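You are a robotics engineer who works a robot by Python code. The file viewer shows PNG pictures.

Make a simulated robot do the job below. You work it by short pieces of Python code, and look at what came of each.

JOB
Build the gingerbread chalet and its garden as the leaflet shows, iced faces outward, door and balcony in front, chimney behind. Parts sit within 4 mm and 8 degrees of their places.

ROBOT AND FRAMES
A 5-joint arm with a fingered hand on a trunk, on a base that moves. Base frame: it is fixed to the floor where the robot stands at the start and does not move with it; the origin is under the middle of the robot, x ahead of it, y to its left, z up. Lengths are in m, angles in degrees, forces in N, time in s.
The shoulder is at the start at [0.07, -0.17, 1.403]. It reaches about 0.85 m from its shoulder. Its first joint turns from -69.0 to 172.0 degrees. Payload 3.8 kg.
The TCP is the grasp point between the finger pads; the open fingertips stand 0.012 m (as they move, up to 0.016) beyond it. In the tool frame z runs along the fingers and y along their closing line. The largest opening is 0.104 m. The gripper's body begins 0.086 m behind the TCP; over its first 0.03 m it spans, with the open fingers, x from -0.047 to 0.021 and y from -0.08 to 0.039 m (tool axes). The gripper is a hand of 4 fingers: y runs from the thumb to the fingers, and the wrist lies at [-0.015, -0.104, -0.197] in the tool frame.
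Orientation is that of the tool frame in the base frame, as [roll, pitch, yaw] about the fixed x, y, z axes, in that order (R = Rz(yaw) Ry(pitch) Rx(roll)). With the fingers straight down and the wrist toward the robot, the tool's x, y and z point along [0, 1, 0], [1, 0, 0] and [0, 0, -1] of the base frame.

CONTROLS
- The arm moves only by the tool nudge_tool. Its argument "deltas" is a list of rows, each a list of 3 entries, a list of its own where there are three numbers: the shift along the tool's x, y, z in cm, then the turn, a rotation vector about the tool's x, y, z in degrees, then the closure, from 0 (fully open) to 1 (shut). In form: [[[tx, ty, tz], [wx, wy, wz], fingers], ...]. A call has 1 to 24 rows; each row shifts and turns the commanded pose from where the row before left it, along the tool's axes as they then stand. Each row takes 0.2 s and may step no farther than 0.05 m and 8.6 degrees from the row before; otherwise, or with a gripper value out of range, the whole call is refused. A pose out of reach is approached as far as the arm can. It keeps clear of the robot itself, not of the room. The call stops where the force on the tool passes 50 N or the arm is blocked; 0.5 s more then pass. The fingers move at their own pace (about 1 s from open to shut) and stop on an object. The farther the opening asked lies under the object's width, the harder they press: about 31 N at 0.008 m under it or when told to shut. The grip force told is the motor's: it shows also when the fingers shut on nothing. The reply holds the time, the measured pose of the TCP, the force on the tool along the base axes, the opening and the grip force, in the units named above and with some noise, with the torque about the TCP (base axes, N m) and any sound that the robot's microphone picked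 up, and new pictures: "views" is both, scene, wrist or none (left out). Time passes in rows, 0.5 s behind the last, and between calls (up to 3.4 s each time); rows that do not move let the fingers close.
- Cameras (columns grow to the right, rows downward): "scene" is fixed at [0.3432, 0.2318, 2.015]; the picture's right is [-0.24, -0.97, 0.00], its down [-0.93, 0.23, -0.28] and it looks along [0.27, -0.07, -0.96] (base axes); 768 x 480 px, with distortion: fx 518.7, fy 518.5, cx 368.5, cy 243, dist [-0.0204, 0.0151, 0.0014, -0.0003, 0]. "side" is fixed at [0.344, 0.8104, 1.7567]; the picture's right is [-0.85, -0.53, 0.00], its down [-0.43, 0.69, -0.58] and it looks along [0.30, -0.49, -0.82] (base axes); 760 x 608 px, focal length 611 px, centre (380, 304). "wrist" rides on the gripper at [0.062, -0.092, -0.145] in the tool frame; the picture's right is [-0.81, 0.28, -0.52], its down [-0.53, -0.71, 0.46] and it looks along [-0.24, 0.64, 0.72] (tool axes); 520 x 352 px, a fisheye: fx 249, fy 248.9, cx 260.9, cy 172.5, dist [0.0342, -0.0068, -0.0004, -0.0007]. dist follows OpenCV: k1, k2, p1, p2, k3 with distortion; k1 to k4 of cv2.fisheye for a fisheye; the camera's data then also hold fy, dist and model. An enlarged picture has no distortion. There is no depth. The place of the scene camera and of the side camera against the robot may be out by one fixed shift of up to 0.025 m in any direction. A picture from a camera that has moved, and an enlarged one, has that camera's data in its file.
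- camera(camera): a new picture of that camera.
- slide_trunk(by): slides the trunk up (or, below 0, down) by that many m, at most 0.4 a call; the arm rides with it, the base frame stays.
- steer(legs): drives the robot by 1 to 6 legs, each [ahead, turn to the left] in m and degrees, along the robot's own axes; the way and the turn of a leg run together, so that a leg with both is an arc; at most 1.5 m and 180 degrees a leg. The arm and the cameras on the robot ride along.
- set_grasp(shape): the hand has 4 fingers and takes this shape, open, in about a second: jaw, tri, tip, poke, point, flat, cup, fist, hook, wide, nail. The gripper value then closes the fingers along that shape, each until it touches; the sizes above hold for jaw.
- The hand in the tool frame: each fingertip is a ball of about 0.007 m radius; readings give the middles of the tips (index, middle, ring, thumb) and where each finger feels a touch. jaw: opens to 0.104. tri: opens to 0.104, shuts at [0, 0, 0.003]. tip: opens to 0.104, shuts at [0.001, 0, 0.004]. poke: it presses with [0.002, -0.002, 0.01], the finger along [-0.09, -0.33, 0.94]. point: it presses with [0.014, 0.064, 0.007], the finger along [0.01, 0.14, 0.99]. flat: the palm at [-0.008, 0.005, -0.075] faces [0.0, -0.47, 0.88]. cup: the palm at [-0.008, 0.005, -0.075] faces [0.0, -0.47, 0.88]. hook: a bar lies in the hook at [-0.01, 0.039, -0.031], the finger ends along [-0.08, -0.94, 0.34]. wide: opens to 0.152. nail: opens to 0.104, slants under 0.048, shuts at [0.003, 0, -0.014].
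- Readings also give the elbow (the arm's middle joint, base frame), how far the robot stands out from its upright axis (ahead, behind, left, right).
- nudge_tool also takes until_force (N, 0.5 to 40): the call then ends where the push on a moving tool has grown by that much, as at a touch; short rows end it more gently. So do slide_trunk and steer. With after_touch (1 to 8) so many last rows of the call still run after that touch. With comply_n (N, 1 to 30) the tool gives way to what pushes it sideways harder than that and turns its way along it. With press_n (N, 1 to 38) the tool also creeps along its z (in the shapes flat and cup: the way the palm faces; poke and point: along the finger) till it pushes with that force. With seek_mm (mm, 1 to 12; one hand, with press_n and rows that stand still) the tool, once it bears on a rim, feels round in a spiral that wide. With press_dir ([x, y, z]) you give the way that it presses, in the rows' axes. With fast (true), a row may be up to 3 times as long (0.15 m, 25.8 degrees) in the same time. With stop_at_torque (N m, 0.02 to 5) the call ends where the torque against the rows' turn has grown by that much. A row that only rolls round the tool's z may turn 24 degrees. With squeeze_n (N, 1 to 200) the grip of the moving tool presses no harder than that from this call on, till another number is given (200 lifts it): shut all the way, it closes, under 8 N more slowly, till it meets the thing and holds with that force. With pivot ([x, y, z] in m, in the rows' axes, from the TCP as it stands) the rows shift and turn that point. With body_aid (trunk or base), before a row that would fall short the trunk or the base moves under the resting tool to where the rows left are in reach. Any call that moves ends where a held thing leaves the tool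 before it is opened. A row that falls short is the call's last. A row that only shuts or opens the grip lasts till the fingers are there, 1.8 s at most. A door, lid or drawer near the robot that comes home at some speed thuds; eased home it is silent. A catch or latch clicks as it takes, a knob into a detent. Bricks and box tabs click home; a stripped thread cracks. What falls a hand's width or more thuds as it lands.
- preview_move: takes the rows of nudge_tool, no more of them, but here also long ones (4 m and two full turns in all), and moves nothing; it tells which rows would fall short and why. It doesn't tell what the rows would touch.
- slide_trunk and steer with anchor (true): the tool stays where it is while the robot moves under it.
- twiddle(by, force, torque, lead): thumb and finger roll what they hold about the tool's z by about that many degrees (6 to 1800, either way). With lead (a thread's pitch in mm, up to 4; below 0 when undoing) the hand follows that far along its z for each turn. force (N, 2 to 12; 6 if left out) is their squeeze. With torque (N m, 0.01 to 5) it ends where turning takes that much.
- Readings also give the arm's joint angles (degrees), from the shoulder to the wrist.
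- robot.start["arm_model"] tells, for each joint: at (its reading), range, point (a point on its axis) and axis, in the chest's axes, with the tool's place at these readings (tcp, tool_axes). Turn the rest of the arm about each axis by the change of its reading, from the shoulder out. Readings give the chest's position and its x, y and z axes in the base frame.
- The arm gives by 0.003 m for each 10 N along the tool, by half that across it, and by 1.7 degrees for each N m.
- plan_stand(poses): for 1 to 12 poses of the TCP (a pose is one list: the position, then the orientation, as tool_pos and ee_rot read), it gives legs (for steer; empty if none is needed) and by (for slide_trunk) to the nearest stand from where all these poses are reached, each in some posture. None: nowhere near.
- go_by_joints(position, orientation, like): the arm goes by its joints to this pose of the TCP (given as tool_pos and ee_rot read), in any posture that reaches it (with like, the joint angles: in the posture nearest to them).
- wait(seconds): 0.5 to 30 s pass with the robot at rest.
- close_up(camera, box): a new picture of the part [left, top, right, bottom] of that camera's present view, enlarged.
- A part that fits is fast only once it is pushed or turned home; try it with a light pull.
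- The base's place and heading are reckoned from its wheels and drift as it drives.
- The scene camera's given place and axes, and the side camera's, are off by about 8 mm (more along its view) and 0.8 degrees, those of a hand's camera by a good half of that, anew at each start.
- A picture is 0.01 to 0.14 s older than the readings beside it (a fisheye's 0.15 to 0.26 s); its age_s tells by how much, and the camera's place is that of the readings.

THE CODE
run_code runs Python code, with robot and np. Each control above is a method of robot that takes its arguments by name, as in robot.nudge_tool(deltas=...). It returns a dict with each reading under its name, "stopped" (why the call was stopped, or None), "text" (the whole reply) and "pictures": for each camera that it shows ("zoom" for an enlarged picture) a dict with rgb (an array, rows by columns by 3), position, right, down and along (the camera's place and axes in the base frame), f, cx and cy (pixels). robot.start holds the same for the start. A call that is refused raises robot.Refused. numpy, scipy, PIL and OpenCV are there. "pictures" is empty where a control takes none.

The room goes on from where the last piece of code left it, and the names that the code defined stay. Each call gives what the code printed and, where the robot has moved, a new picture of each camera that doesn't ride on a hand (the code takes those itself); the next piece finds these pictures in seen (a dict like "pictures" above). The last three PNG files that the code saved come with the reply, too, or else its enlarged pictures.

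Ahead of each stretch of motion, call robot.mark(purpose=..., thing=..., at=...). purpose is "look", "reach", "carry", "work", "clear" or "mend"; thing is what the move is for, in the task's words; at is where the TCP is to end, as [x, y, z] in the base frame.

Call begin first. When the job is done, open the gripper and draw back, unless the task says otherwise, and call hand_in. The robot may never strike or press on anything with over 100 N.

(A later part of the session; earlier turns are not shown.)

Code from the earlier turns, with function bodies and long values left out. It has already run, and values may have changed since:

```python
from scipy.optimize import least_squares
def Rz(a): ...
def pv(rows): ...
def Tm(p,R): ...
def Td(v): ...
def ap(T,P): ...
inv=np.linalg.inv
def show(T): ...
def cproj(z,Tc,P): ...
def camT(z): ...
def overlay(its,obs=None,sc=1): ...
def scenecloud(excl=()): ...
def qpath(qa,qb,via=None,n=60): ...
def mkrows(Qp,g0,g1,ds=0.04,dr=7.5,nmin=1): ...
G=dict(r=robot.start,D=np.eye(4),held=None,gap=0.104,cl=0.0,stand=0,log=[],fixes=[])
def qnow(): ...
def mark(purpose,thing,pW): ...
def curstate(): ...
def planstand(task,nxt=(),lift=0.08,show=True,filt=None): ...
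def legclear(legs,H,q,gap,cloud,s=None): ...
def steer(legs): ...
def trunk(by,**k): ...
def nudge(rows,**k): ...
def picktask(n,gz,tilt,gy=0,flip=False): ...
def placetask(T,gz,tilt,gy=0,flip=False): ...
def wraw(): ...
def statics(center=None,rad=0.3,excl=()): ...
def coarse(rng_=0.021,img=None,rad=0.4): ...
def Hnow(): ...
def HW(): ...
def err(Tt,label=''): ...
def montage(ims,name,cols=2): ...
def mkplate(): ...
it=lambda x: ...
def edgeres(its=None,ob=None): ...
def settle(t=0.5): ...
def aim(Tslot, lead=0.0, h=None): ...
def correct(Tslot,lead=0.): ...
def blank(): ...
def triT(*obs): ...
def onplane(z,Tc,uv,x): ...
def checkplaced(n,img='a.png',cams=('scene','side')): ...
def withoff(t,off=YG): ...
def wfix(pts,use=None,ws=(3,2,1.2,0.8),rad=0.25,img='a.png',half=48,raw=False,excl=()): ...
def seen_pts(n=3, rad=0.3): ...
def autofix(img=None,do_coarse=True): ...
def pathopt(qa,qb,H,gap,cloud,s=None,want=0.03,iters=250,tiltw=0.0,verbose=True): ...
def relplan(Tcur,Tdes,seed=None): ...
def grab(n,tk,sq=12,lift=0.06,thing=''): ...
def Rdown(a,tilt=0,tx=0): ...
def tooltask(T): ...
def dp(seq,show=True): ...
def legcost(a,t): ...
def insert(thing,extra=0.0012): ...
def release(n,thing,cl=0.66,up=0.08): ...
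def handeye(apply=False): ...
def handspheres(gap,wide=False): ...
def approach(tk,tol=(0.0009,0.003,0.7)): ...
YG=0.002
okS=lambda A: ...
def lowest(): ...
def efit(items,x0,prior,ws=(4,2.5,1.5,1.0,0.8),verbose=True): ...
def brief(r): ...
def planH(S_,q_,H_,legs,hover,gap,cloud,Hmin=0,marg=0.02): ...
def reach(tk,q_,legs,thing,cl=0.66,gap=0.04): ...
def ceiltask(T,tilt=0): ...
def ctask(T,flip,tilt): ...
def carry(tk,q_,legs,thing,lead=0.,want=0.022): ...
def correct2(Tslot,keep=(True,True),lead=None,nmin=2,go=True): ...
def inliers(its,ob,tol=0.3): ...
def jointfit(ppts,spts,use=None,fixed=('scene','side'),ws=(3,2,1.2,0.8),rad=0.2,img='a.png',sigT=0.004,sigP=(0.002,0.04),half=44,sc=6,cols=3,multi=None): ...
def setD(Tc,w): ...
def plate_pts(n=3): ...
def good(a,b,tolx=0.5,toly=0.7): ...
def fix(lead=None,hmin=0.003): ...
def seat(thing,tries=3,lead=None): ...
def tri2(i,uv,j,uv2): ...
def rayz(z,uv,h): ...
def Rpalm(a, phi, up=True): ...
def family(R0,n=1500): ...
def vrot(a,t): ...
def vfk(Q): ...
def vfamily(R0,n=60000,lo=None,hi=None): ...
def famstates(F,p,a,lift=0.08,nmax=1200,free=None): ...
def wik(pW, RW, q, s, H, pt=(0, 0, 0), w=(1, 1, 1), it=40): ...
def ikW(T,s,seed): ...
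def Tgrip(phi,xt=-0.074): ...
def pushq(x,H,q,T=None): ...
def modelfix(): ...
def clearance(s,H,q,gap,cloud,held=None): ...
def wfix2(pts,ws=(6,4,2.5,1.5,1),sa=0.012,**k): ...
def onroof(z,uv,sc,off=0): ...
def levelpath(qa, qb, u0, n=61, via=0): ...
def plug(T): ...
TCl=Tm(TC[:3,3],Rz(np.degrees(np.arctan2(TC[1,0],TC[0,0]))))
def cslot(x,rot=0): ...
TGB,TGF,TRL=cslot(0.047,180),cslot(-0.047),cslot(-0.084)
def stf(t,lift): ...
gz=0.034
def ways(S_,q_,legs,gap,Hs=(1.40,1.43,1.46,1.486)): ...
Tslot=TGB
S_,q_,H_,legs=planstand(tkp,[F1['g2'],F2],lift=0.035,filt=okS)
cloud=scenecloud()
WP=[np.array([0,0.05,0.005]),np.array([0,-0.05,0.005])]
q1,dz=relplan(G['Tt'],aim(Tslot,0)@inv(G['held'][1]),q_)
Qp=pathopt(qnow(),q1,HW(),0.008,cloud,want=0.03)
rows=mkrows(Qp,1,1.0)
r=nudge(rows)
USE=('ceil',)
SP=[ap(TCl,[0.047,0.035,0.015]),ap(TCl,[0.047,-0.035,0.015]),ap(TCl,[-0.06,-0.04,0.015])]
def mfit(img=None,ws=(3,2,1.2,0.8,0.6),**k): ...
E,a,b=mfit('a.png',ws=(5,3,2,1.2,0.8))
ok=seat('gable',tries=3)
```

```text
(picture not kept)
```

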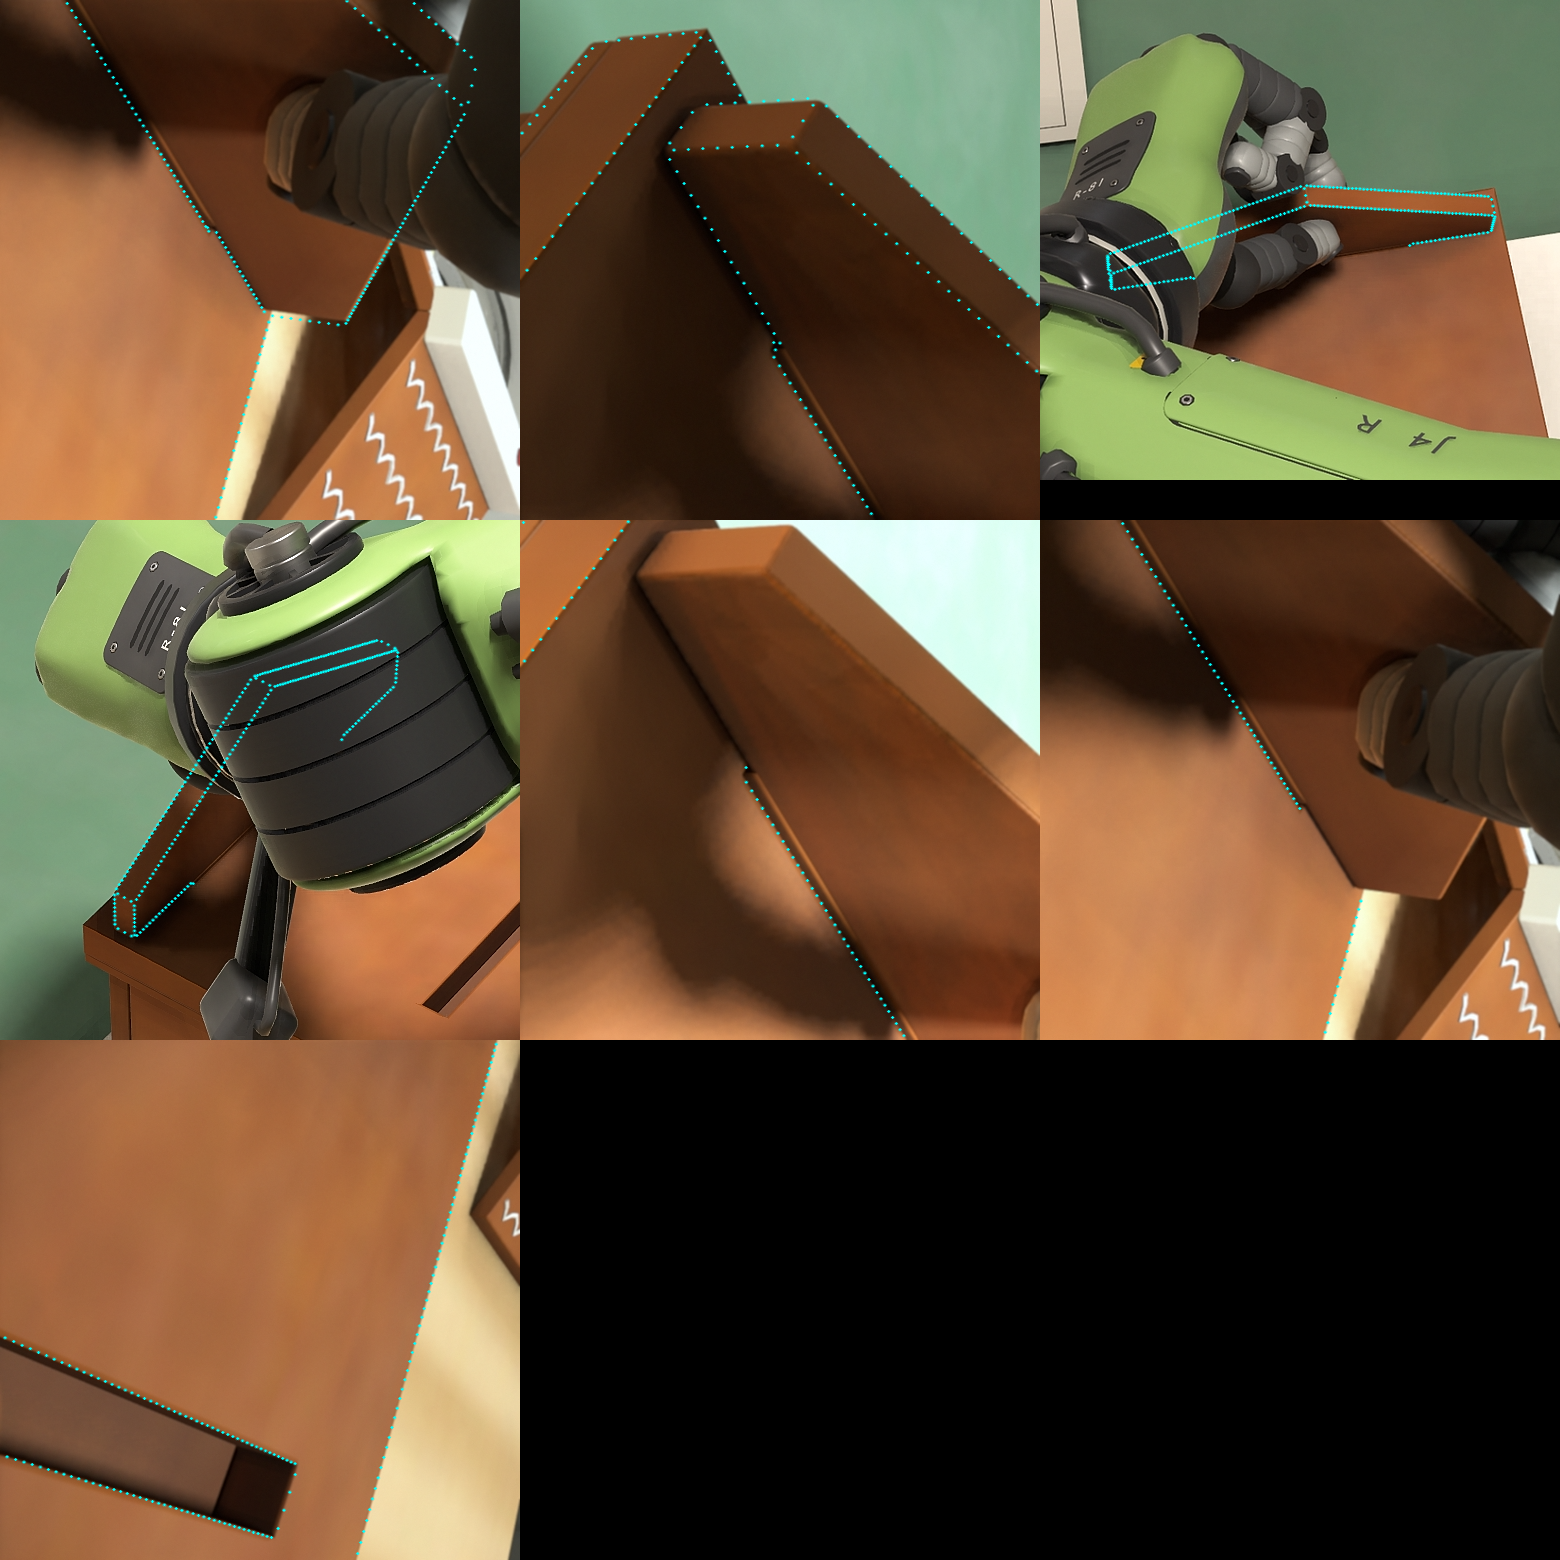

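```python
release('g1','gable',up=0.055); trunk(1.486-Hnow()); checkplaced('g1')
def opts(n,Tgoal,gz,tilts,nxt=(),lp=0.07,lq=0.035,flip=0,gy=0):
    out=[]
    for tl in tilts:
        A=stf(withoff(picktask(n,gz,tl,gy,flip),YG),lp); B=stf(withoff(placetask(Tgoal,gz,tl,gy,flip),YG),lq)
        if len(A['S']) and len(B['S']):
            t,i=dp([curstate(),A,B]+list(nxt),False); out.append((t,tl,A,B)); print(n,'tilt',tl,'total %.1f'%t,'C',A['C'][i[1]].round(1),B['C'][i[2]].round(1),A['S'][i[1]].round(2),A['q'][i[1]].round(0),B['S'][i[2]].round(2),B['q'][i[2]].round(0))
    return sorted(out,key=lambda o:o[0])
RL=stf(withoff(picktask('rail',0.012,0),YG),0.07)
O=opts('g2',TGF,gz,(-40,-25,-12,0,12,25),[RL])
```

```text
t 248.9  F [0.08, 0.13, 0.59] gap 0.0356 grip 0.0 q [-14.   54.5  83.8 -84.3  53.2] H 1.428  
 t 250.2  F [0.7, 0.9, -0.5] gap 0.0359 grip 0.1 q [-14.1  54.6  84.  -84.4  53.3] H 1.486  
  edges sc:110 0.12 si:134 0.12
  PLACED g1 p [ 0.1 -0.7  0.3] mm rpy [-0.05 -0.39 -0.1 ] sd [0.28 0.22 0.57] [0.4  0.2  0.17]
g2 tilt -40 total 14.4 C 2.5 0.7 [ 0.17  0.46 72.  ] [-17.  45.  88. -98.  67.] [ 0.1   0.35 44.  ] [-29.  56. 100. -82.  58.]
g2 tilt -25 total 17.7 C 2.8 2.1 [ 0.13  0.34 72.  ] [ -1.  42.  79. -91.  65.] [ 0.09  0.29 36.  ] [-12.  45. 102. -79.  46.]
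g2 tilt -12 total 19.9 C 3.7 1.8 [ 0.09  0.23 76.  ] [ 14.  40.  60. -75.  67.] [ 0.15  0.58 24.  ] [-58.  86.  79. -14. 103.]
g2 tilt 0 total 19.8 C 5.2 2.6 [ 0.16  0.34 60.  ] [ -4.  35.  93. -76.  73.] [ 0.16  0.34 32.  ] [-57.  86. 110. -40. 116.]
g2 tilt 12 total 19.4 C 1.5 2.0 [ 0.15  0.58 48.  ] [-56.  86. 102. -35. 137.] [ 0.15  0.58 20.  ] [-51.  85.  66.  19. 112.]
g2 tilt 25 total 18.2 C 1.8 0.7 [ 0.13  0.34 68.  ] [-54.  87. 104. -43. 160.] [-0.02  0.06 56.  ] [-53.  95.  92. -23. 157.]
at 250 s; pictures: scene, side, a.png
```

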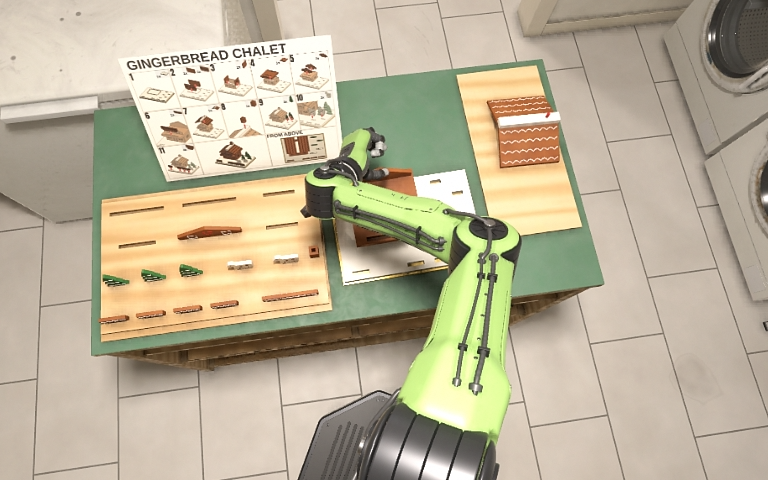

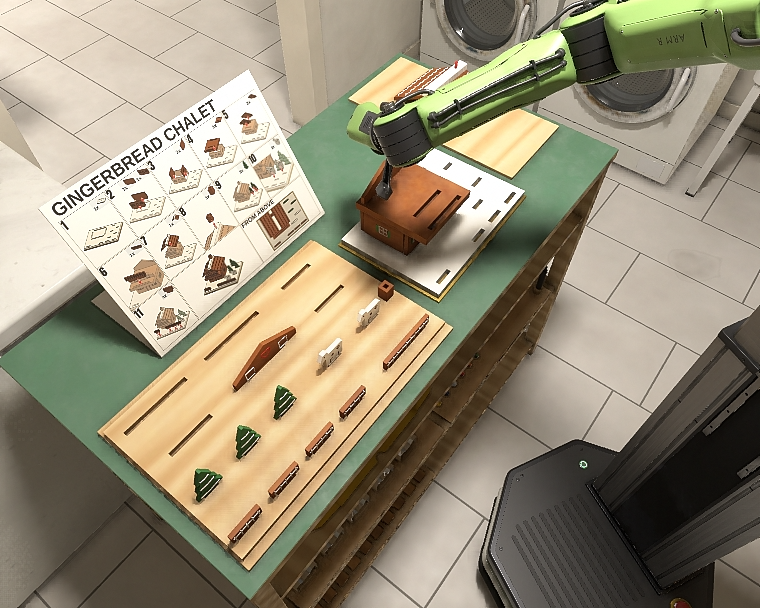

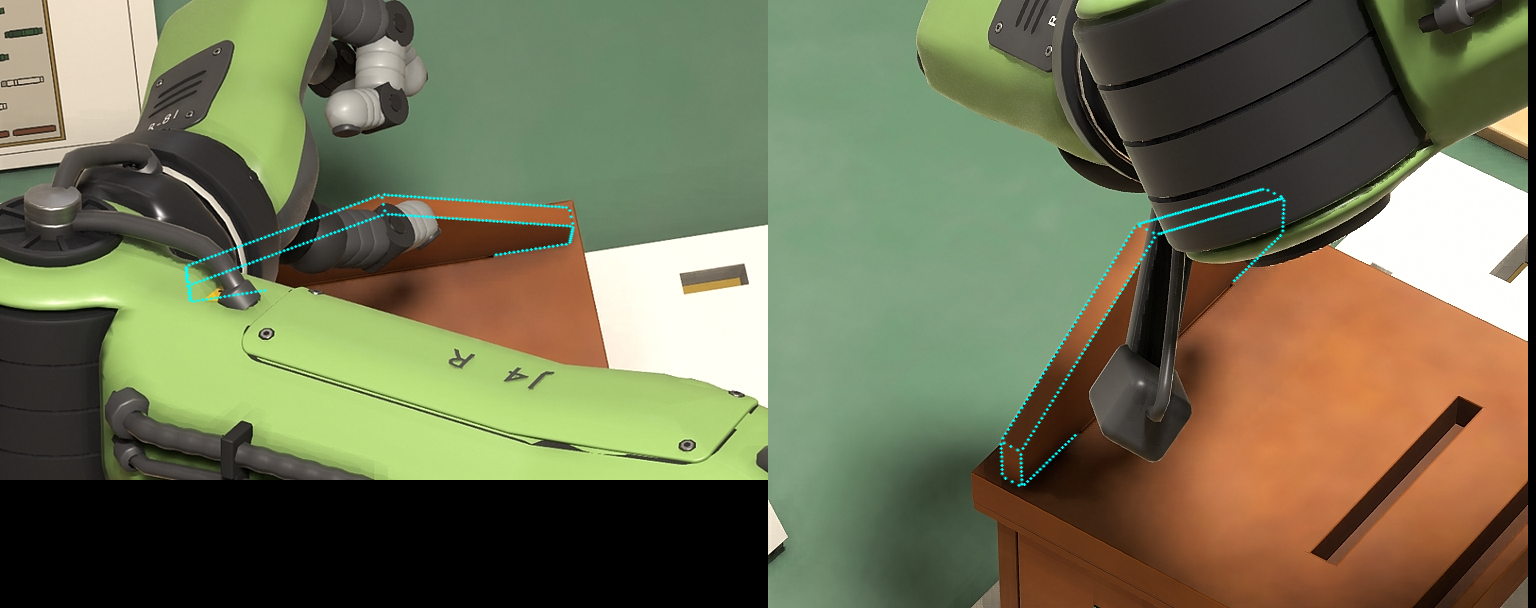

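```python
tl=-40; tk=withoff(picktask('g2',gz,tl),YG); B=O[0][3]
S_,q_,H_,legs=planstand(tk,[B,RL],lift=0.07,filt=okS); cloud=scenecloud(); print(legs); ways(S_,q_,legs,0.036,Hs=(1.486,))
print(clearance(S_,H_,q_,0.036,scenecloud(('g2',))))
```

```text
total 14.4
   [ 0.17   0.459 72.   ] q [-17.  45.  88. -98.  67.] H 1.41 C 2.5 G 0.93 d 0.36 a -6 [[0.0, 12.79], [0.2483, 2.98]]
   [ 0.098  0.346 44.   ] q [-29.  56. 100. -82.  58.] H 1.45 C 0.7 G 0.64 d 0.42 a -4 [[-0.1354, -26.67]]
   [ 0.098  0.346 52.   ] q [-35.  48. 126. -79.  90.] H 1.35 C 2.2 G 1.21 d 0.42 a -6 [[0.0, 8.0]]
[[0.0, 12.79], [0.2483, 2.98]]
1.486 drive first (np.float64(0.035), 'hand-g1', 0.36) (np.float64(0.05), 'hand-g2') | arm first (np.float64(0.007), 'hand-g1') (np.float64(0.018), 'hand-ceil', 0.36)
(np.float64(0.02065194657679615), 'hand-table')
at 250 s; pictures: none, as the robot has not moved
```

```python
reach(tk,q_,legs,'gable'); montage(overlay([(w,G['D']@camT(w),M,T,[]) for w in [wraw()] for n,M,T in statics(G['Tt'][:3,3],0.3)],sc=2),'a.png')
E=inv(Tm(tk['p'],Rz(tk['a'])))@G['Tt']; print(E[:3,3]*1000)
```

```text
t 253.4  F [-0.3, -0.2, 0.3] gap 0.0359 grip 0.0 q [-14.1  54.6  83.9 -84.4  53.3] H 1.486  
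 stand [ 0.1666  0.4549 71.8697]
  coarse 0.0 -1.0 0.0 score 25.0 next 24.0 n 75
  wfix n 340 med 0.17 x [ 0.5  2.6 -2.1] [-0.23  0.01 -0.19] sd [0.31 0.4  0.41]
  path via [0. 0. 0. 0. 0. 0. 0. 0. 0. 0.] pen 0.000 (np.float64(0.048), 'hand-g2')
 t 254.9  F [0.6, 0.5, 0.1] gap 0.0359 grip 0.0 q [-16.7  45.   87.7 -98.2  66.8] H 1.486  
 t 255.4  F [-0.16, 0.11, -0.09] gap 0.0359 grip 0.1 q [-16.7  45.   87.7 -98.2  66.9] H 1.486  
  wfix n 1270 med 0.18 x [0.1 1.  1.6] [0.08 0.05 0.07] sd [0.07 0.12 0.12]
  off across -1.3 along -0.0 up 74.6 mm, turn 0.25
 t 256.0  F [0.3, 0.2, -0.5] gap 0.0359 grip 0.1 q [-16.4  45.1  87.4 -98.1  66.7] H 1.486  
[ 0.      0.     74.9858]
at 256 s; pictures: scene, side, z.png, a.png
```

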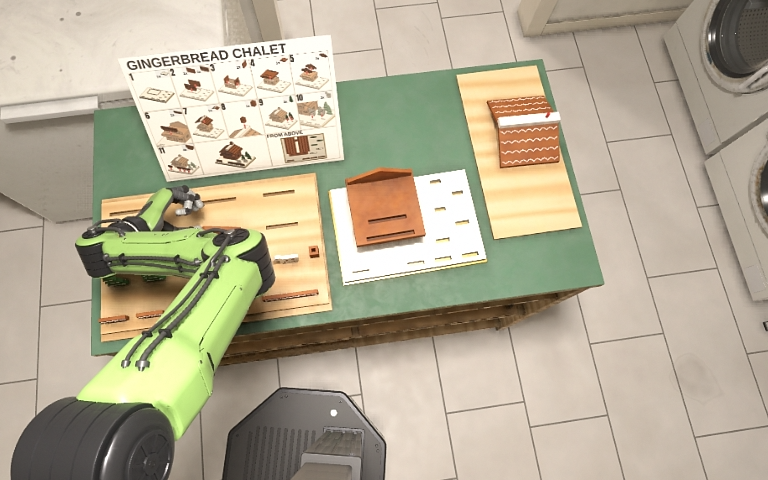

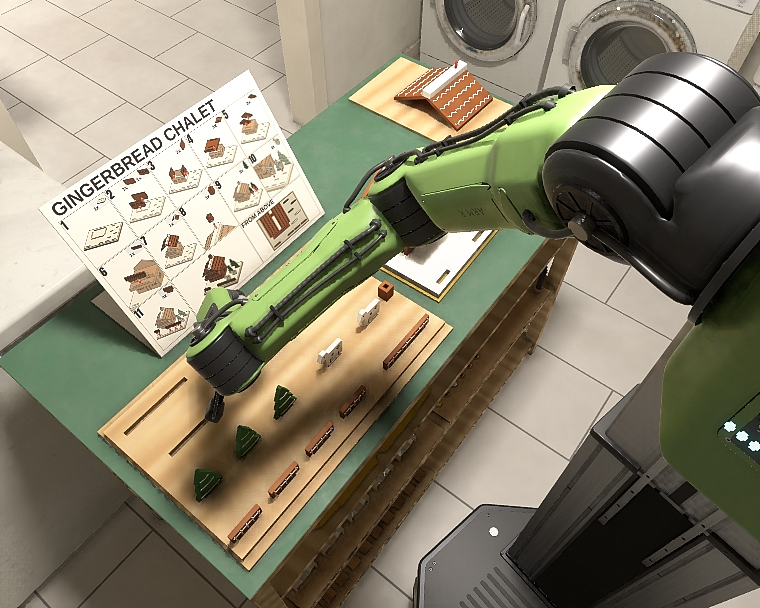

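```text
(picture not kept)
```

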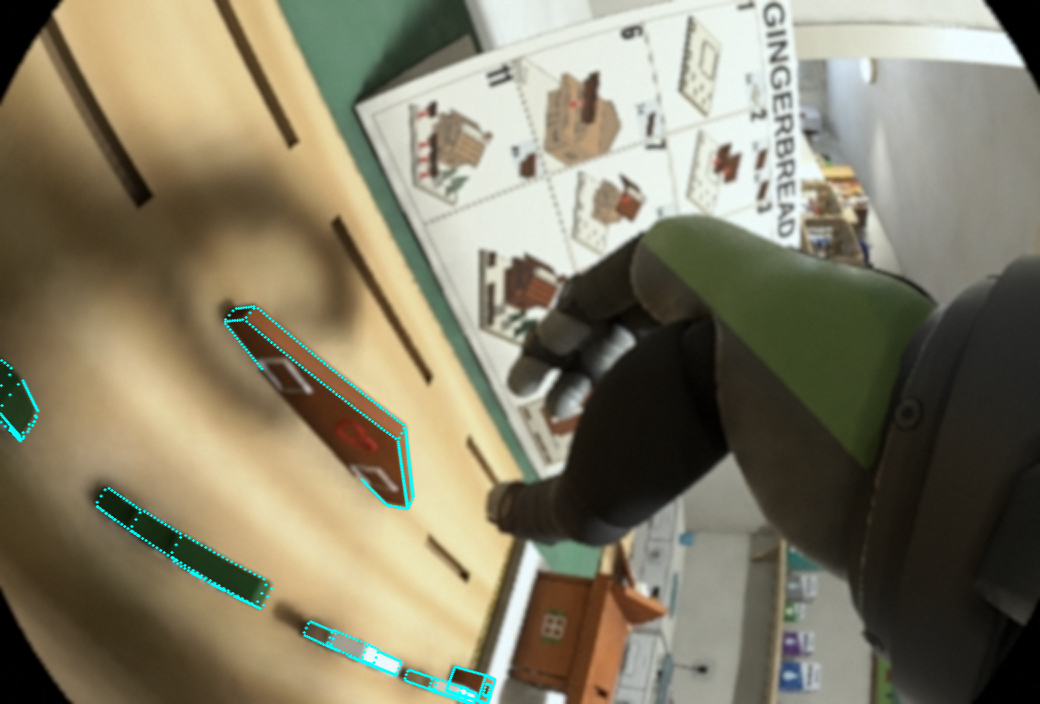

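```python
ok=grab('g2',tk,sq=12,lift=0,thing='gable'); print(ok); assert ok
G['Tg0']=G['held'][1].copy(); Tslot=TGF
tkp=tooltask(Tslot@inv(G['held'][1])); S_,q_,H_,legs=planstand(tkp,[RL],lift=0.04,filt=okS); cloud=scenecloud(); print(legs); ways(S_,q_,legs,0.008,Hs=(1.486,))
```

```text
t 261.2  F [-0.5, -0.5, 0.8] gap 0.0359 grip 0.1 q [-16.5  45.1  87.2 -97.8  66.3] H 1.411  
 t 263.1  F [0.13, -0.09, 0.33] gap 0.0026 grip 11.4 q [-16.5  45.   87.3 -97.9  66.3] H 1.411 [0.3, -0.1, None, -7.3] 
  tips [[0.0086, 0.0077, 0.0043], [-0.0088, 0.0066, 0.004], [-0.0248, -0.0065, -0.0561], [0.0006, -0.0141, 0.0025]]
True
total 8.2
   [ 0.095  0.348 41.75 ] q [-25.  56. 101. -83.  54.] H 1.43 C 0.8 G 0.72 d 0.42 a -4 [[-0.135, -30.0]]
   [ 0.098  0.346 52.   ] q [-35.  48. 126. -79.  90.] H 1.35 C 2.2 G 1.21 d 0.42 a -6 [[0.0039, 10.25]]
[[-0.135, -30.0]]
1.486 drive first (np.float64(0.001), 'part-ceil', 0.363) (np.float64(0.0), 'part-ceil') | arm first (np.float64(0.062), 'part-table') (np.float64(0.038), 'part-g1', 0.363)
at 263 s; pictures: scene, side
```

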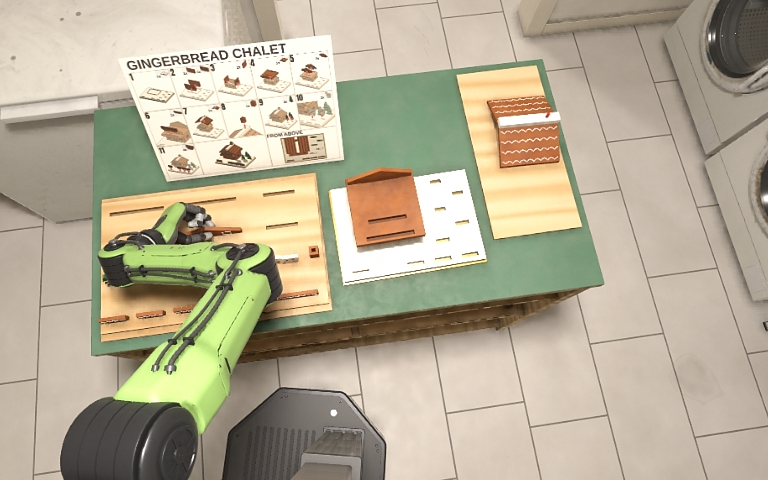

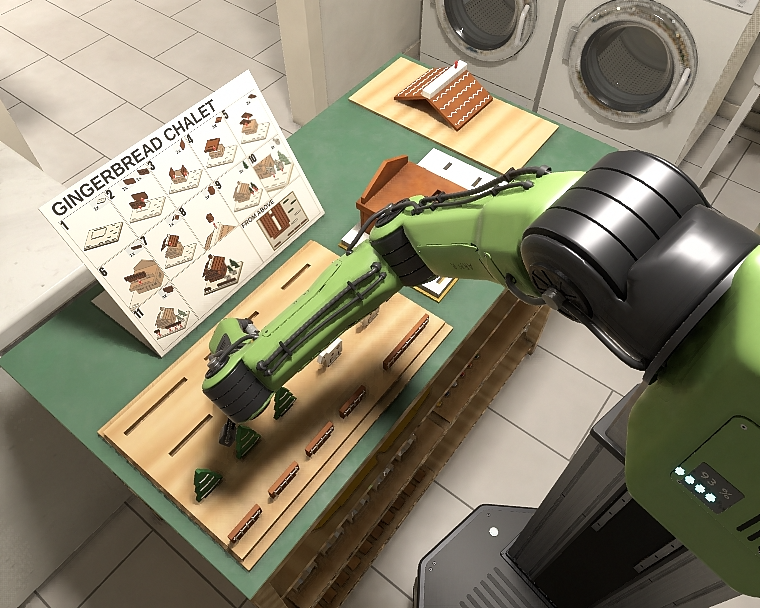

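```python
mark('carry','gable',tkp['p']); trunk(1.486-Hnow())
r=nudge(mkrows(qpath(qnow(),q_),1,1.0)); assert not r['stopped']
print(legclear(legs,HW(),qnow(),0.008,cloud)); steer(legs); coarse()
SP=[ap(TCl,[-0.047,0.035,0.015]),ap(TCl,[-0.047,-0.035,0.015]),ap(TCl,[-0.084,-0.04,0.015])]
E,a,b=mfit('a.png',ws=(5,3,2,1.2,0.8)); print(correct2(Tslot,go=False))
```

```text
t 264.5  F [-0.2, 0.4, -0.1] gap 0.0029 grip 11.7 q [-16.5  45.   87.3 -97.9  66.3] H 1.486 [1.6, 2.5, None, -6.1] 
 t 266.2  F [0.2, 0.2, 0.0] gap 0.0029 grip 12.1 q [-25.3  56.  101.  -83.5  54.3] H 1.486 [2.6, 2.1, None, -6.7] 
(np.float64(0.039), 'part-g1', 0.363)
 t 268.2  F [0.4, 1.1, -0.2] gap 0.0015 grip 12.1 q [-25.2  56.  100.9 -83.4  54.3] H 1.486 [0.8, 1.8, None, -6.5] 
 stand [ 0.0974  0.3504 41.7884]
  coarse -3.0 -3.3 0.0 score 22.3 next 18.1 n 789
  edges wrH:27 0.28 scH:126 0.06 siH:41 0.11 wr:774 0.06
  inl 0.32 dtool [ 0.9  0.2 -1.3] dgrip [-4.5  4.   5.5] [-1.   2.8  2. ] sd [0.22 0.19 0.43] [0.3  0.18 0.14]
  in tool p [21.3 -6.5 19.3] mm rpy [-140.99   -0.92   86.7 ]
  ERR  p [-2.2  3.3 58.3] mm rpy [-1.33  2.81  1.9 ] | tab ends [-4.07 43.03 46.41] [ -1.34 -36.9   48.26]
-0.07281532289003656
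at 268 s; pictures: scene, side, a.png
```

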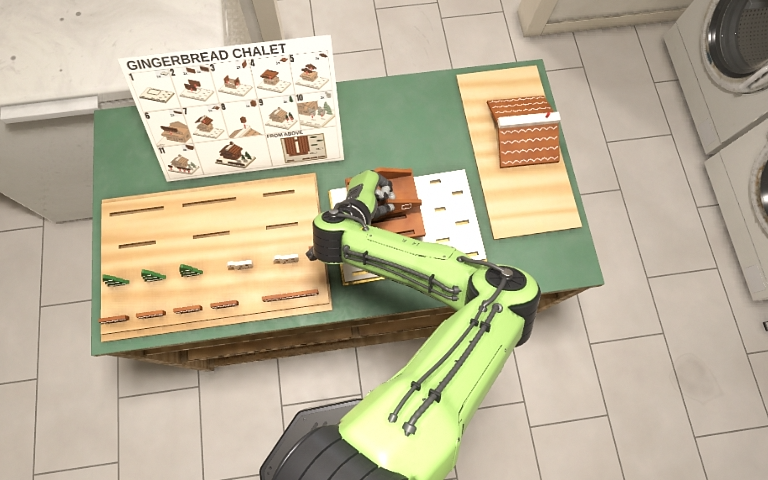

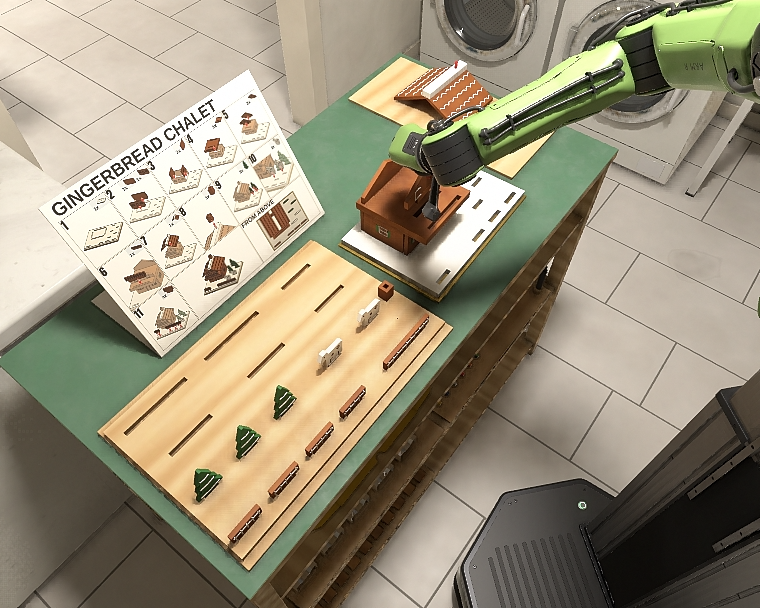

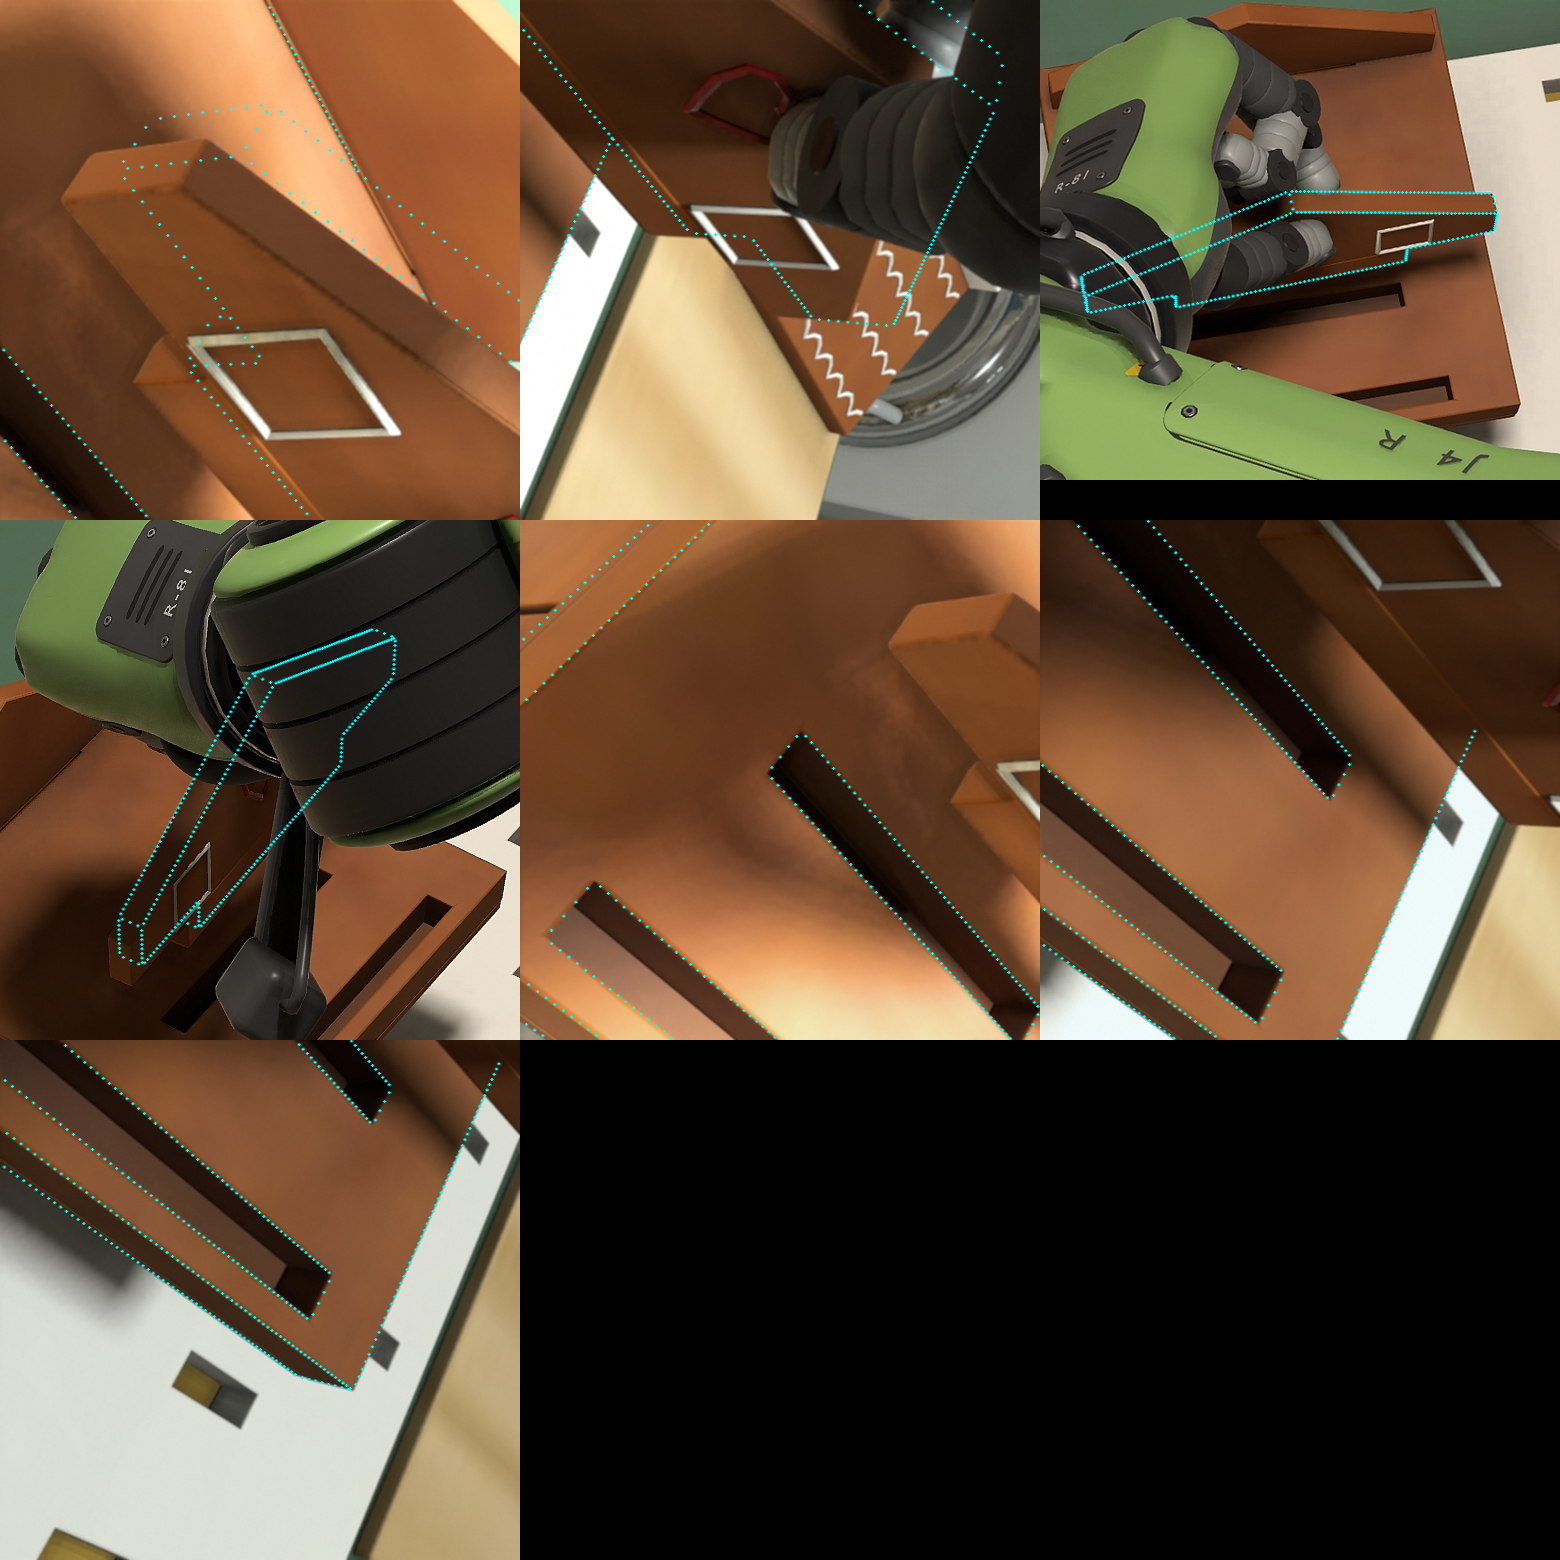

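```python
its=G['its']; zsH=[]
for z,Tc,M,T,oc in its:
    if not any(z is a for a,b in zsH): zsH.append((z,Tc))
def pnp(obs,T0):
    f=lambda x: np.r_[np.concatenate([cproj(zsH[i][0],zsH[i][1],ap(T0@Td(x),np.array([P])/1000))[0]-uv for i,P,uv in obs]),x[:3]/0.01,x[3:]/0.1]
    s=least_squares(f,np.zeros(6)); print('pnp res',np.abs(s.fun[:-6]).round(1)); return T0@Td(s.x)
obs=[(0,(-4,70,0),(62,198)),(0,(-4,70,15),(178,193)),(0,(4,70,15),(207,138)),(0,(4,70,0),(92,155)),(0,(-4,40,-11),(133,380)),(1,(-4,-70,0),(258,316)),(1,(-4,-70,15),(333,320))]
Tp=pnp(obs,G['Tt']@G['Tg0']); print(show(inv(G['Tg0'])@inv(G['Tt'])@Tp))
G['held']=(G['held'][0],inv(G['Tt'])@Tp); G['Tg0']=G['held'][1].copy()
E,a,b=mfit('a.png',ws=(2,1.2,0.8,0.6),multi=False); print(correct2(Tslot,go=False))
```

```text
pnp res [2.  5.1 3.4 2.3 0.2 1.6 3.3 4.3 4.1 4.2 2.3 2.  0.3 1. ]
p [-3.1 -0.6 -4.4] mm rpy [-1.6   2.54  2.48]
  edges wrH:186 0.09 scH:73 0.33 siH:7 0.11 wr:828 0.07
  inl 0.32 dtool [-0.1 -0.2 -0.1] dgrip [ 1.3 -2.1 -2.8] [-1.1  2.6 -1.3] sd [0.23 0.32 0.33] [0.2  0.15 0.18]
  in tool p [24.4 -3.9 33.3] mm rpy [-142.73   -3.2    85.9 ]
  ERR  p [ 0.4 -3.5 45.5] mm rpy [-3.08  5.01  1.07] | tab ends [-1.46 35.78 32.42] [  0.41 -44.08  36.71]
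-0.07053611803203075
at 268 s; pictures: a.png
```

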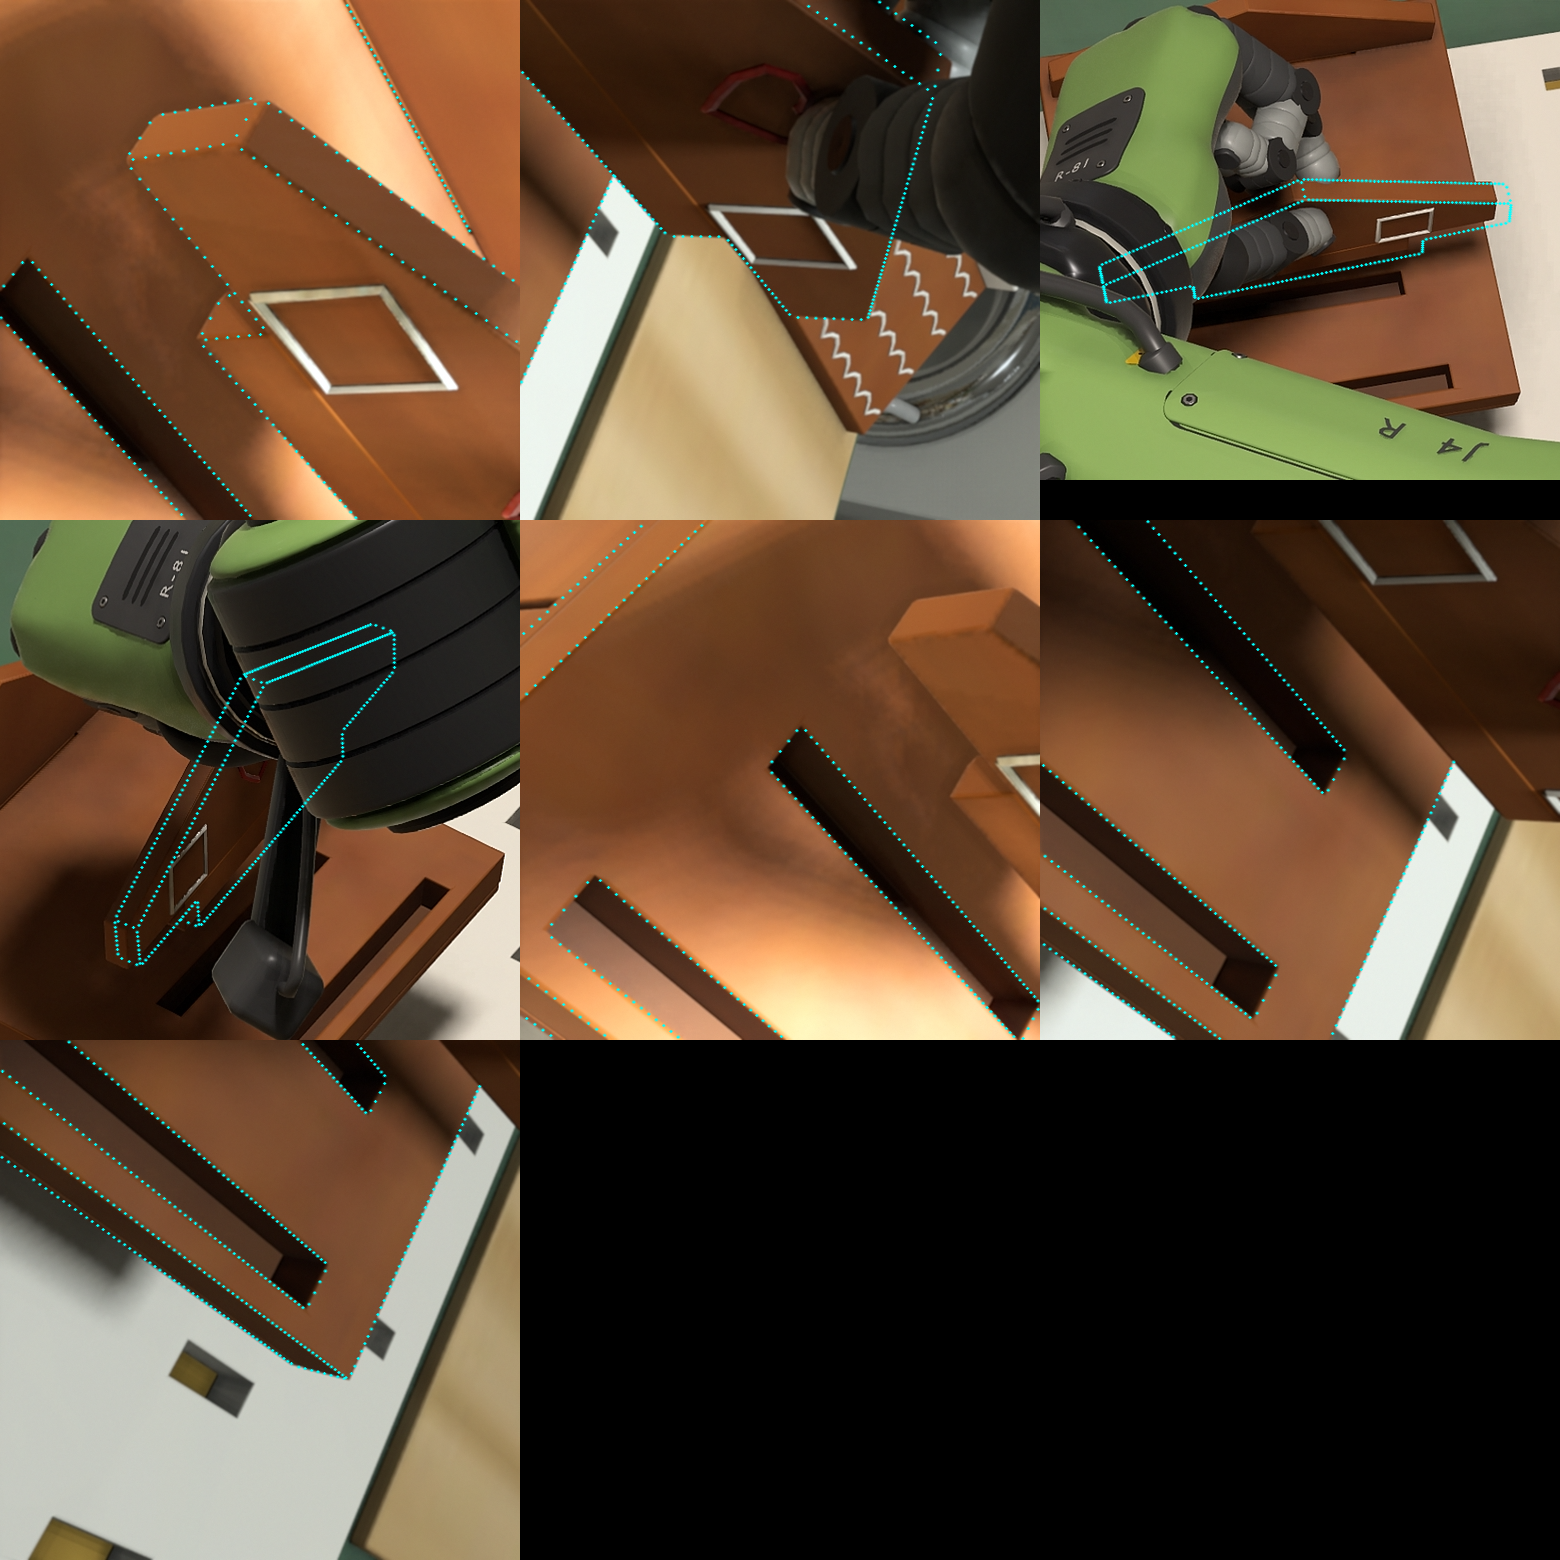

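```python
def getz():
    global zsH; zsH=[]
    for z,Tc,M,T,oc in G['its']:
        if not any(z is a for a,b in zsH): zsH.append((z,Tc))
    print([(z['cam'],z['rgb'].shape) for z,_ in zsH])
getz()
obs=[(0,(-4,70,0),(129,157)),(0,(-4,70,15),(244,150)),(0,(4,70,15),(269,101)),(0,(4,70,0),(158,115)),(0,(-4,40,-11),(197,338)),(1,(-4,-70,0),(272,315)),(1,(-4,-70,15),(348,320)),(1,(-4,-40,-11),(149,235)),
 (2,(4,-70,15),(454+124,182)),(2,(-4,-70,15),(456+124,201)),(2,(-4,-70,0),(453+124,218)),(3,(-4,70,0),(127+120,448+44)),(3,(4,70,0),(106+120,440+44)),(3,(4,70,15),(105+120,401+44))]
Tp=pnp(obs,G['Tp']); print(show(inv(Tslot)@Tp))
G['held']=(G['held'][0],inv(G['Tt'])@Tp); G['Tg0']=G['held'][1].copy()
E,a,b=mfit('a.png',ws=(1.5,1.0,0.8,0.6),multi=False); print(correct2(Tslot,go=False))
```

```text
[('wrist', (520, 520, 3)), ('wrist', (520, 520, 3)), ('scene', (480, 768, 3)), ('side', (608, 760, 3)), ('wrist', (520, 520, 3)), ('wrist', (520, 520, 3)), ('wrist', (520, 520, 3))]
pnp res [ 2.8  1.9  5.   6.1  0.1  8.8  1.1  6.4  2.3  0.   0.7  2.3  0.5  2.6  0.6  2.8  7.   0.5 10.9  2.7 11.   4.1 15.6  2.8 12.6  4.8 11.4  4.1]
p [-0.4 -1.5 47.7] mm rpy [-1.89  4.    2.14]
  edges wrH:185 0.08 scH:72 0.29 siH:6 0.19 wr:824 0.06
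  inl 0.31 dtool [0.  0.1 0. ] dgrip [ 0.9 -2.  -2.3] [-1.2  1.  -1.1] sd [0.23 0.31 0.32] [0.2  0.15 0.18]
  in tool p [24.4 -3.9 33.4] mm rpy [-142.8    -3.19   85.96]
  ERR  p [ 0.4 -3.6 45.5] mm rpy [-3.17  5.    1.04] | tab ends [-1.42 35.74 32.37] [  0.42 -44.12  36.79]
-0.06994773638865803
at 268 s; pictures: a.png
```

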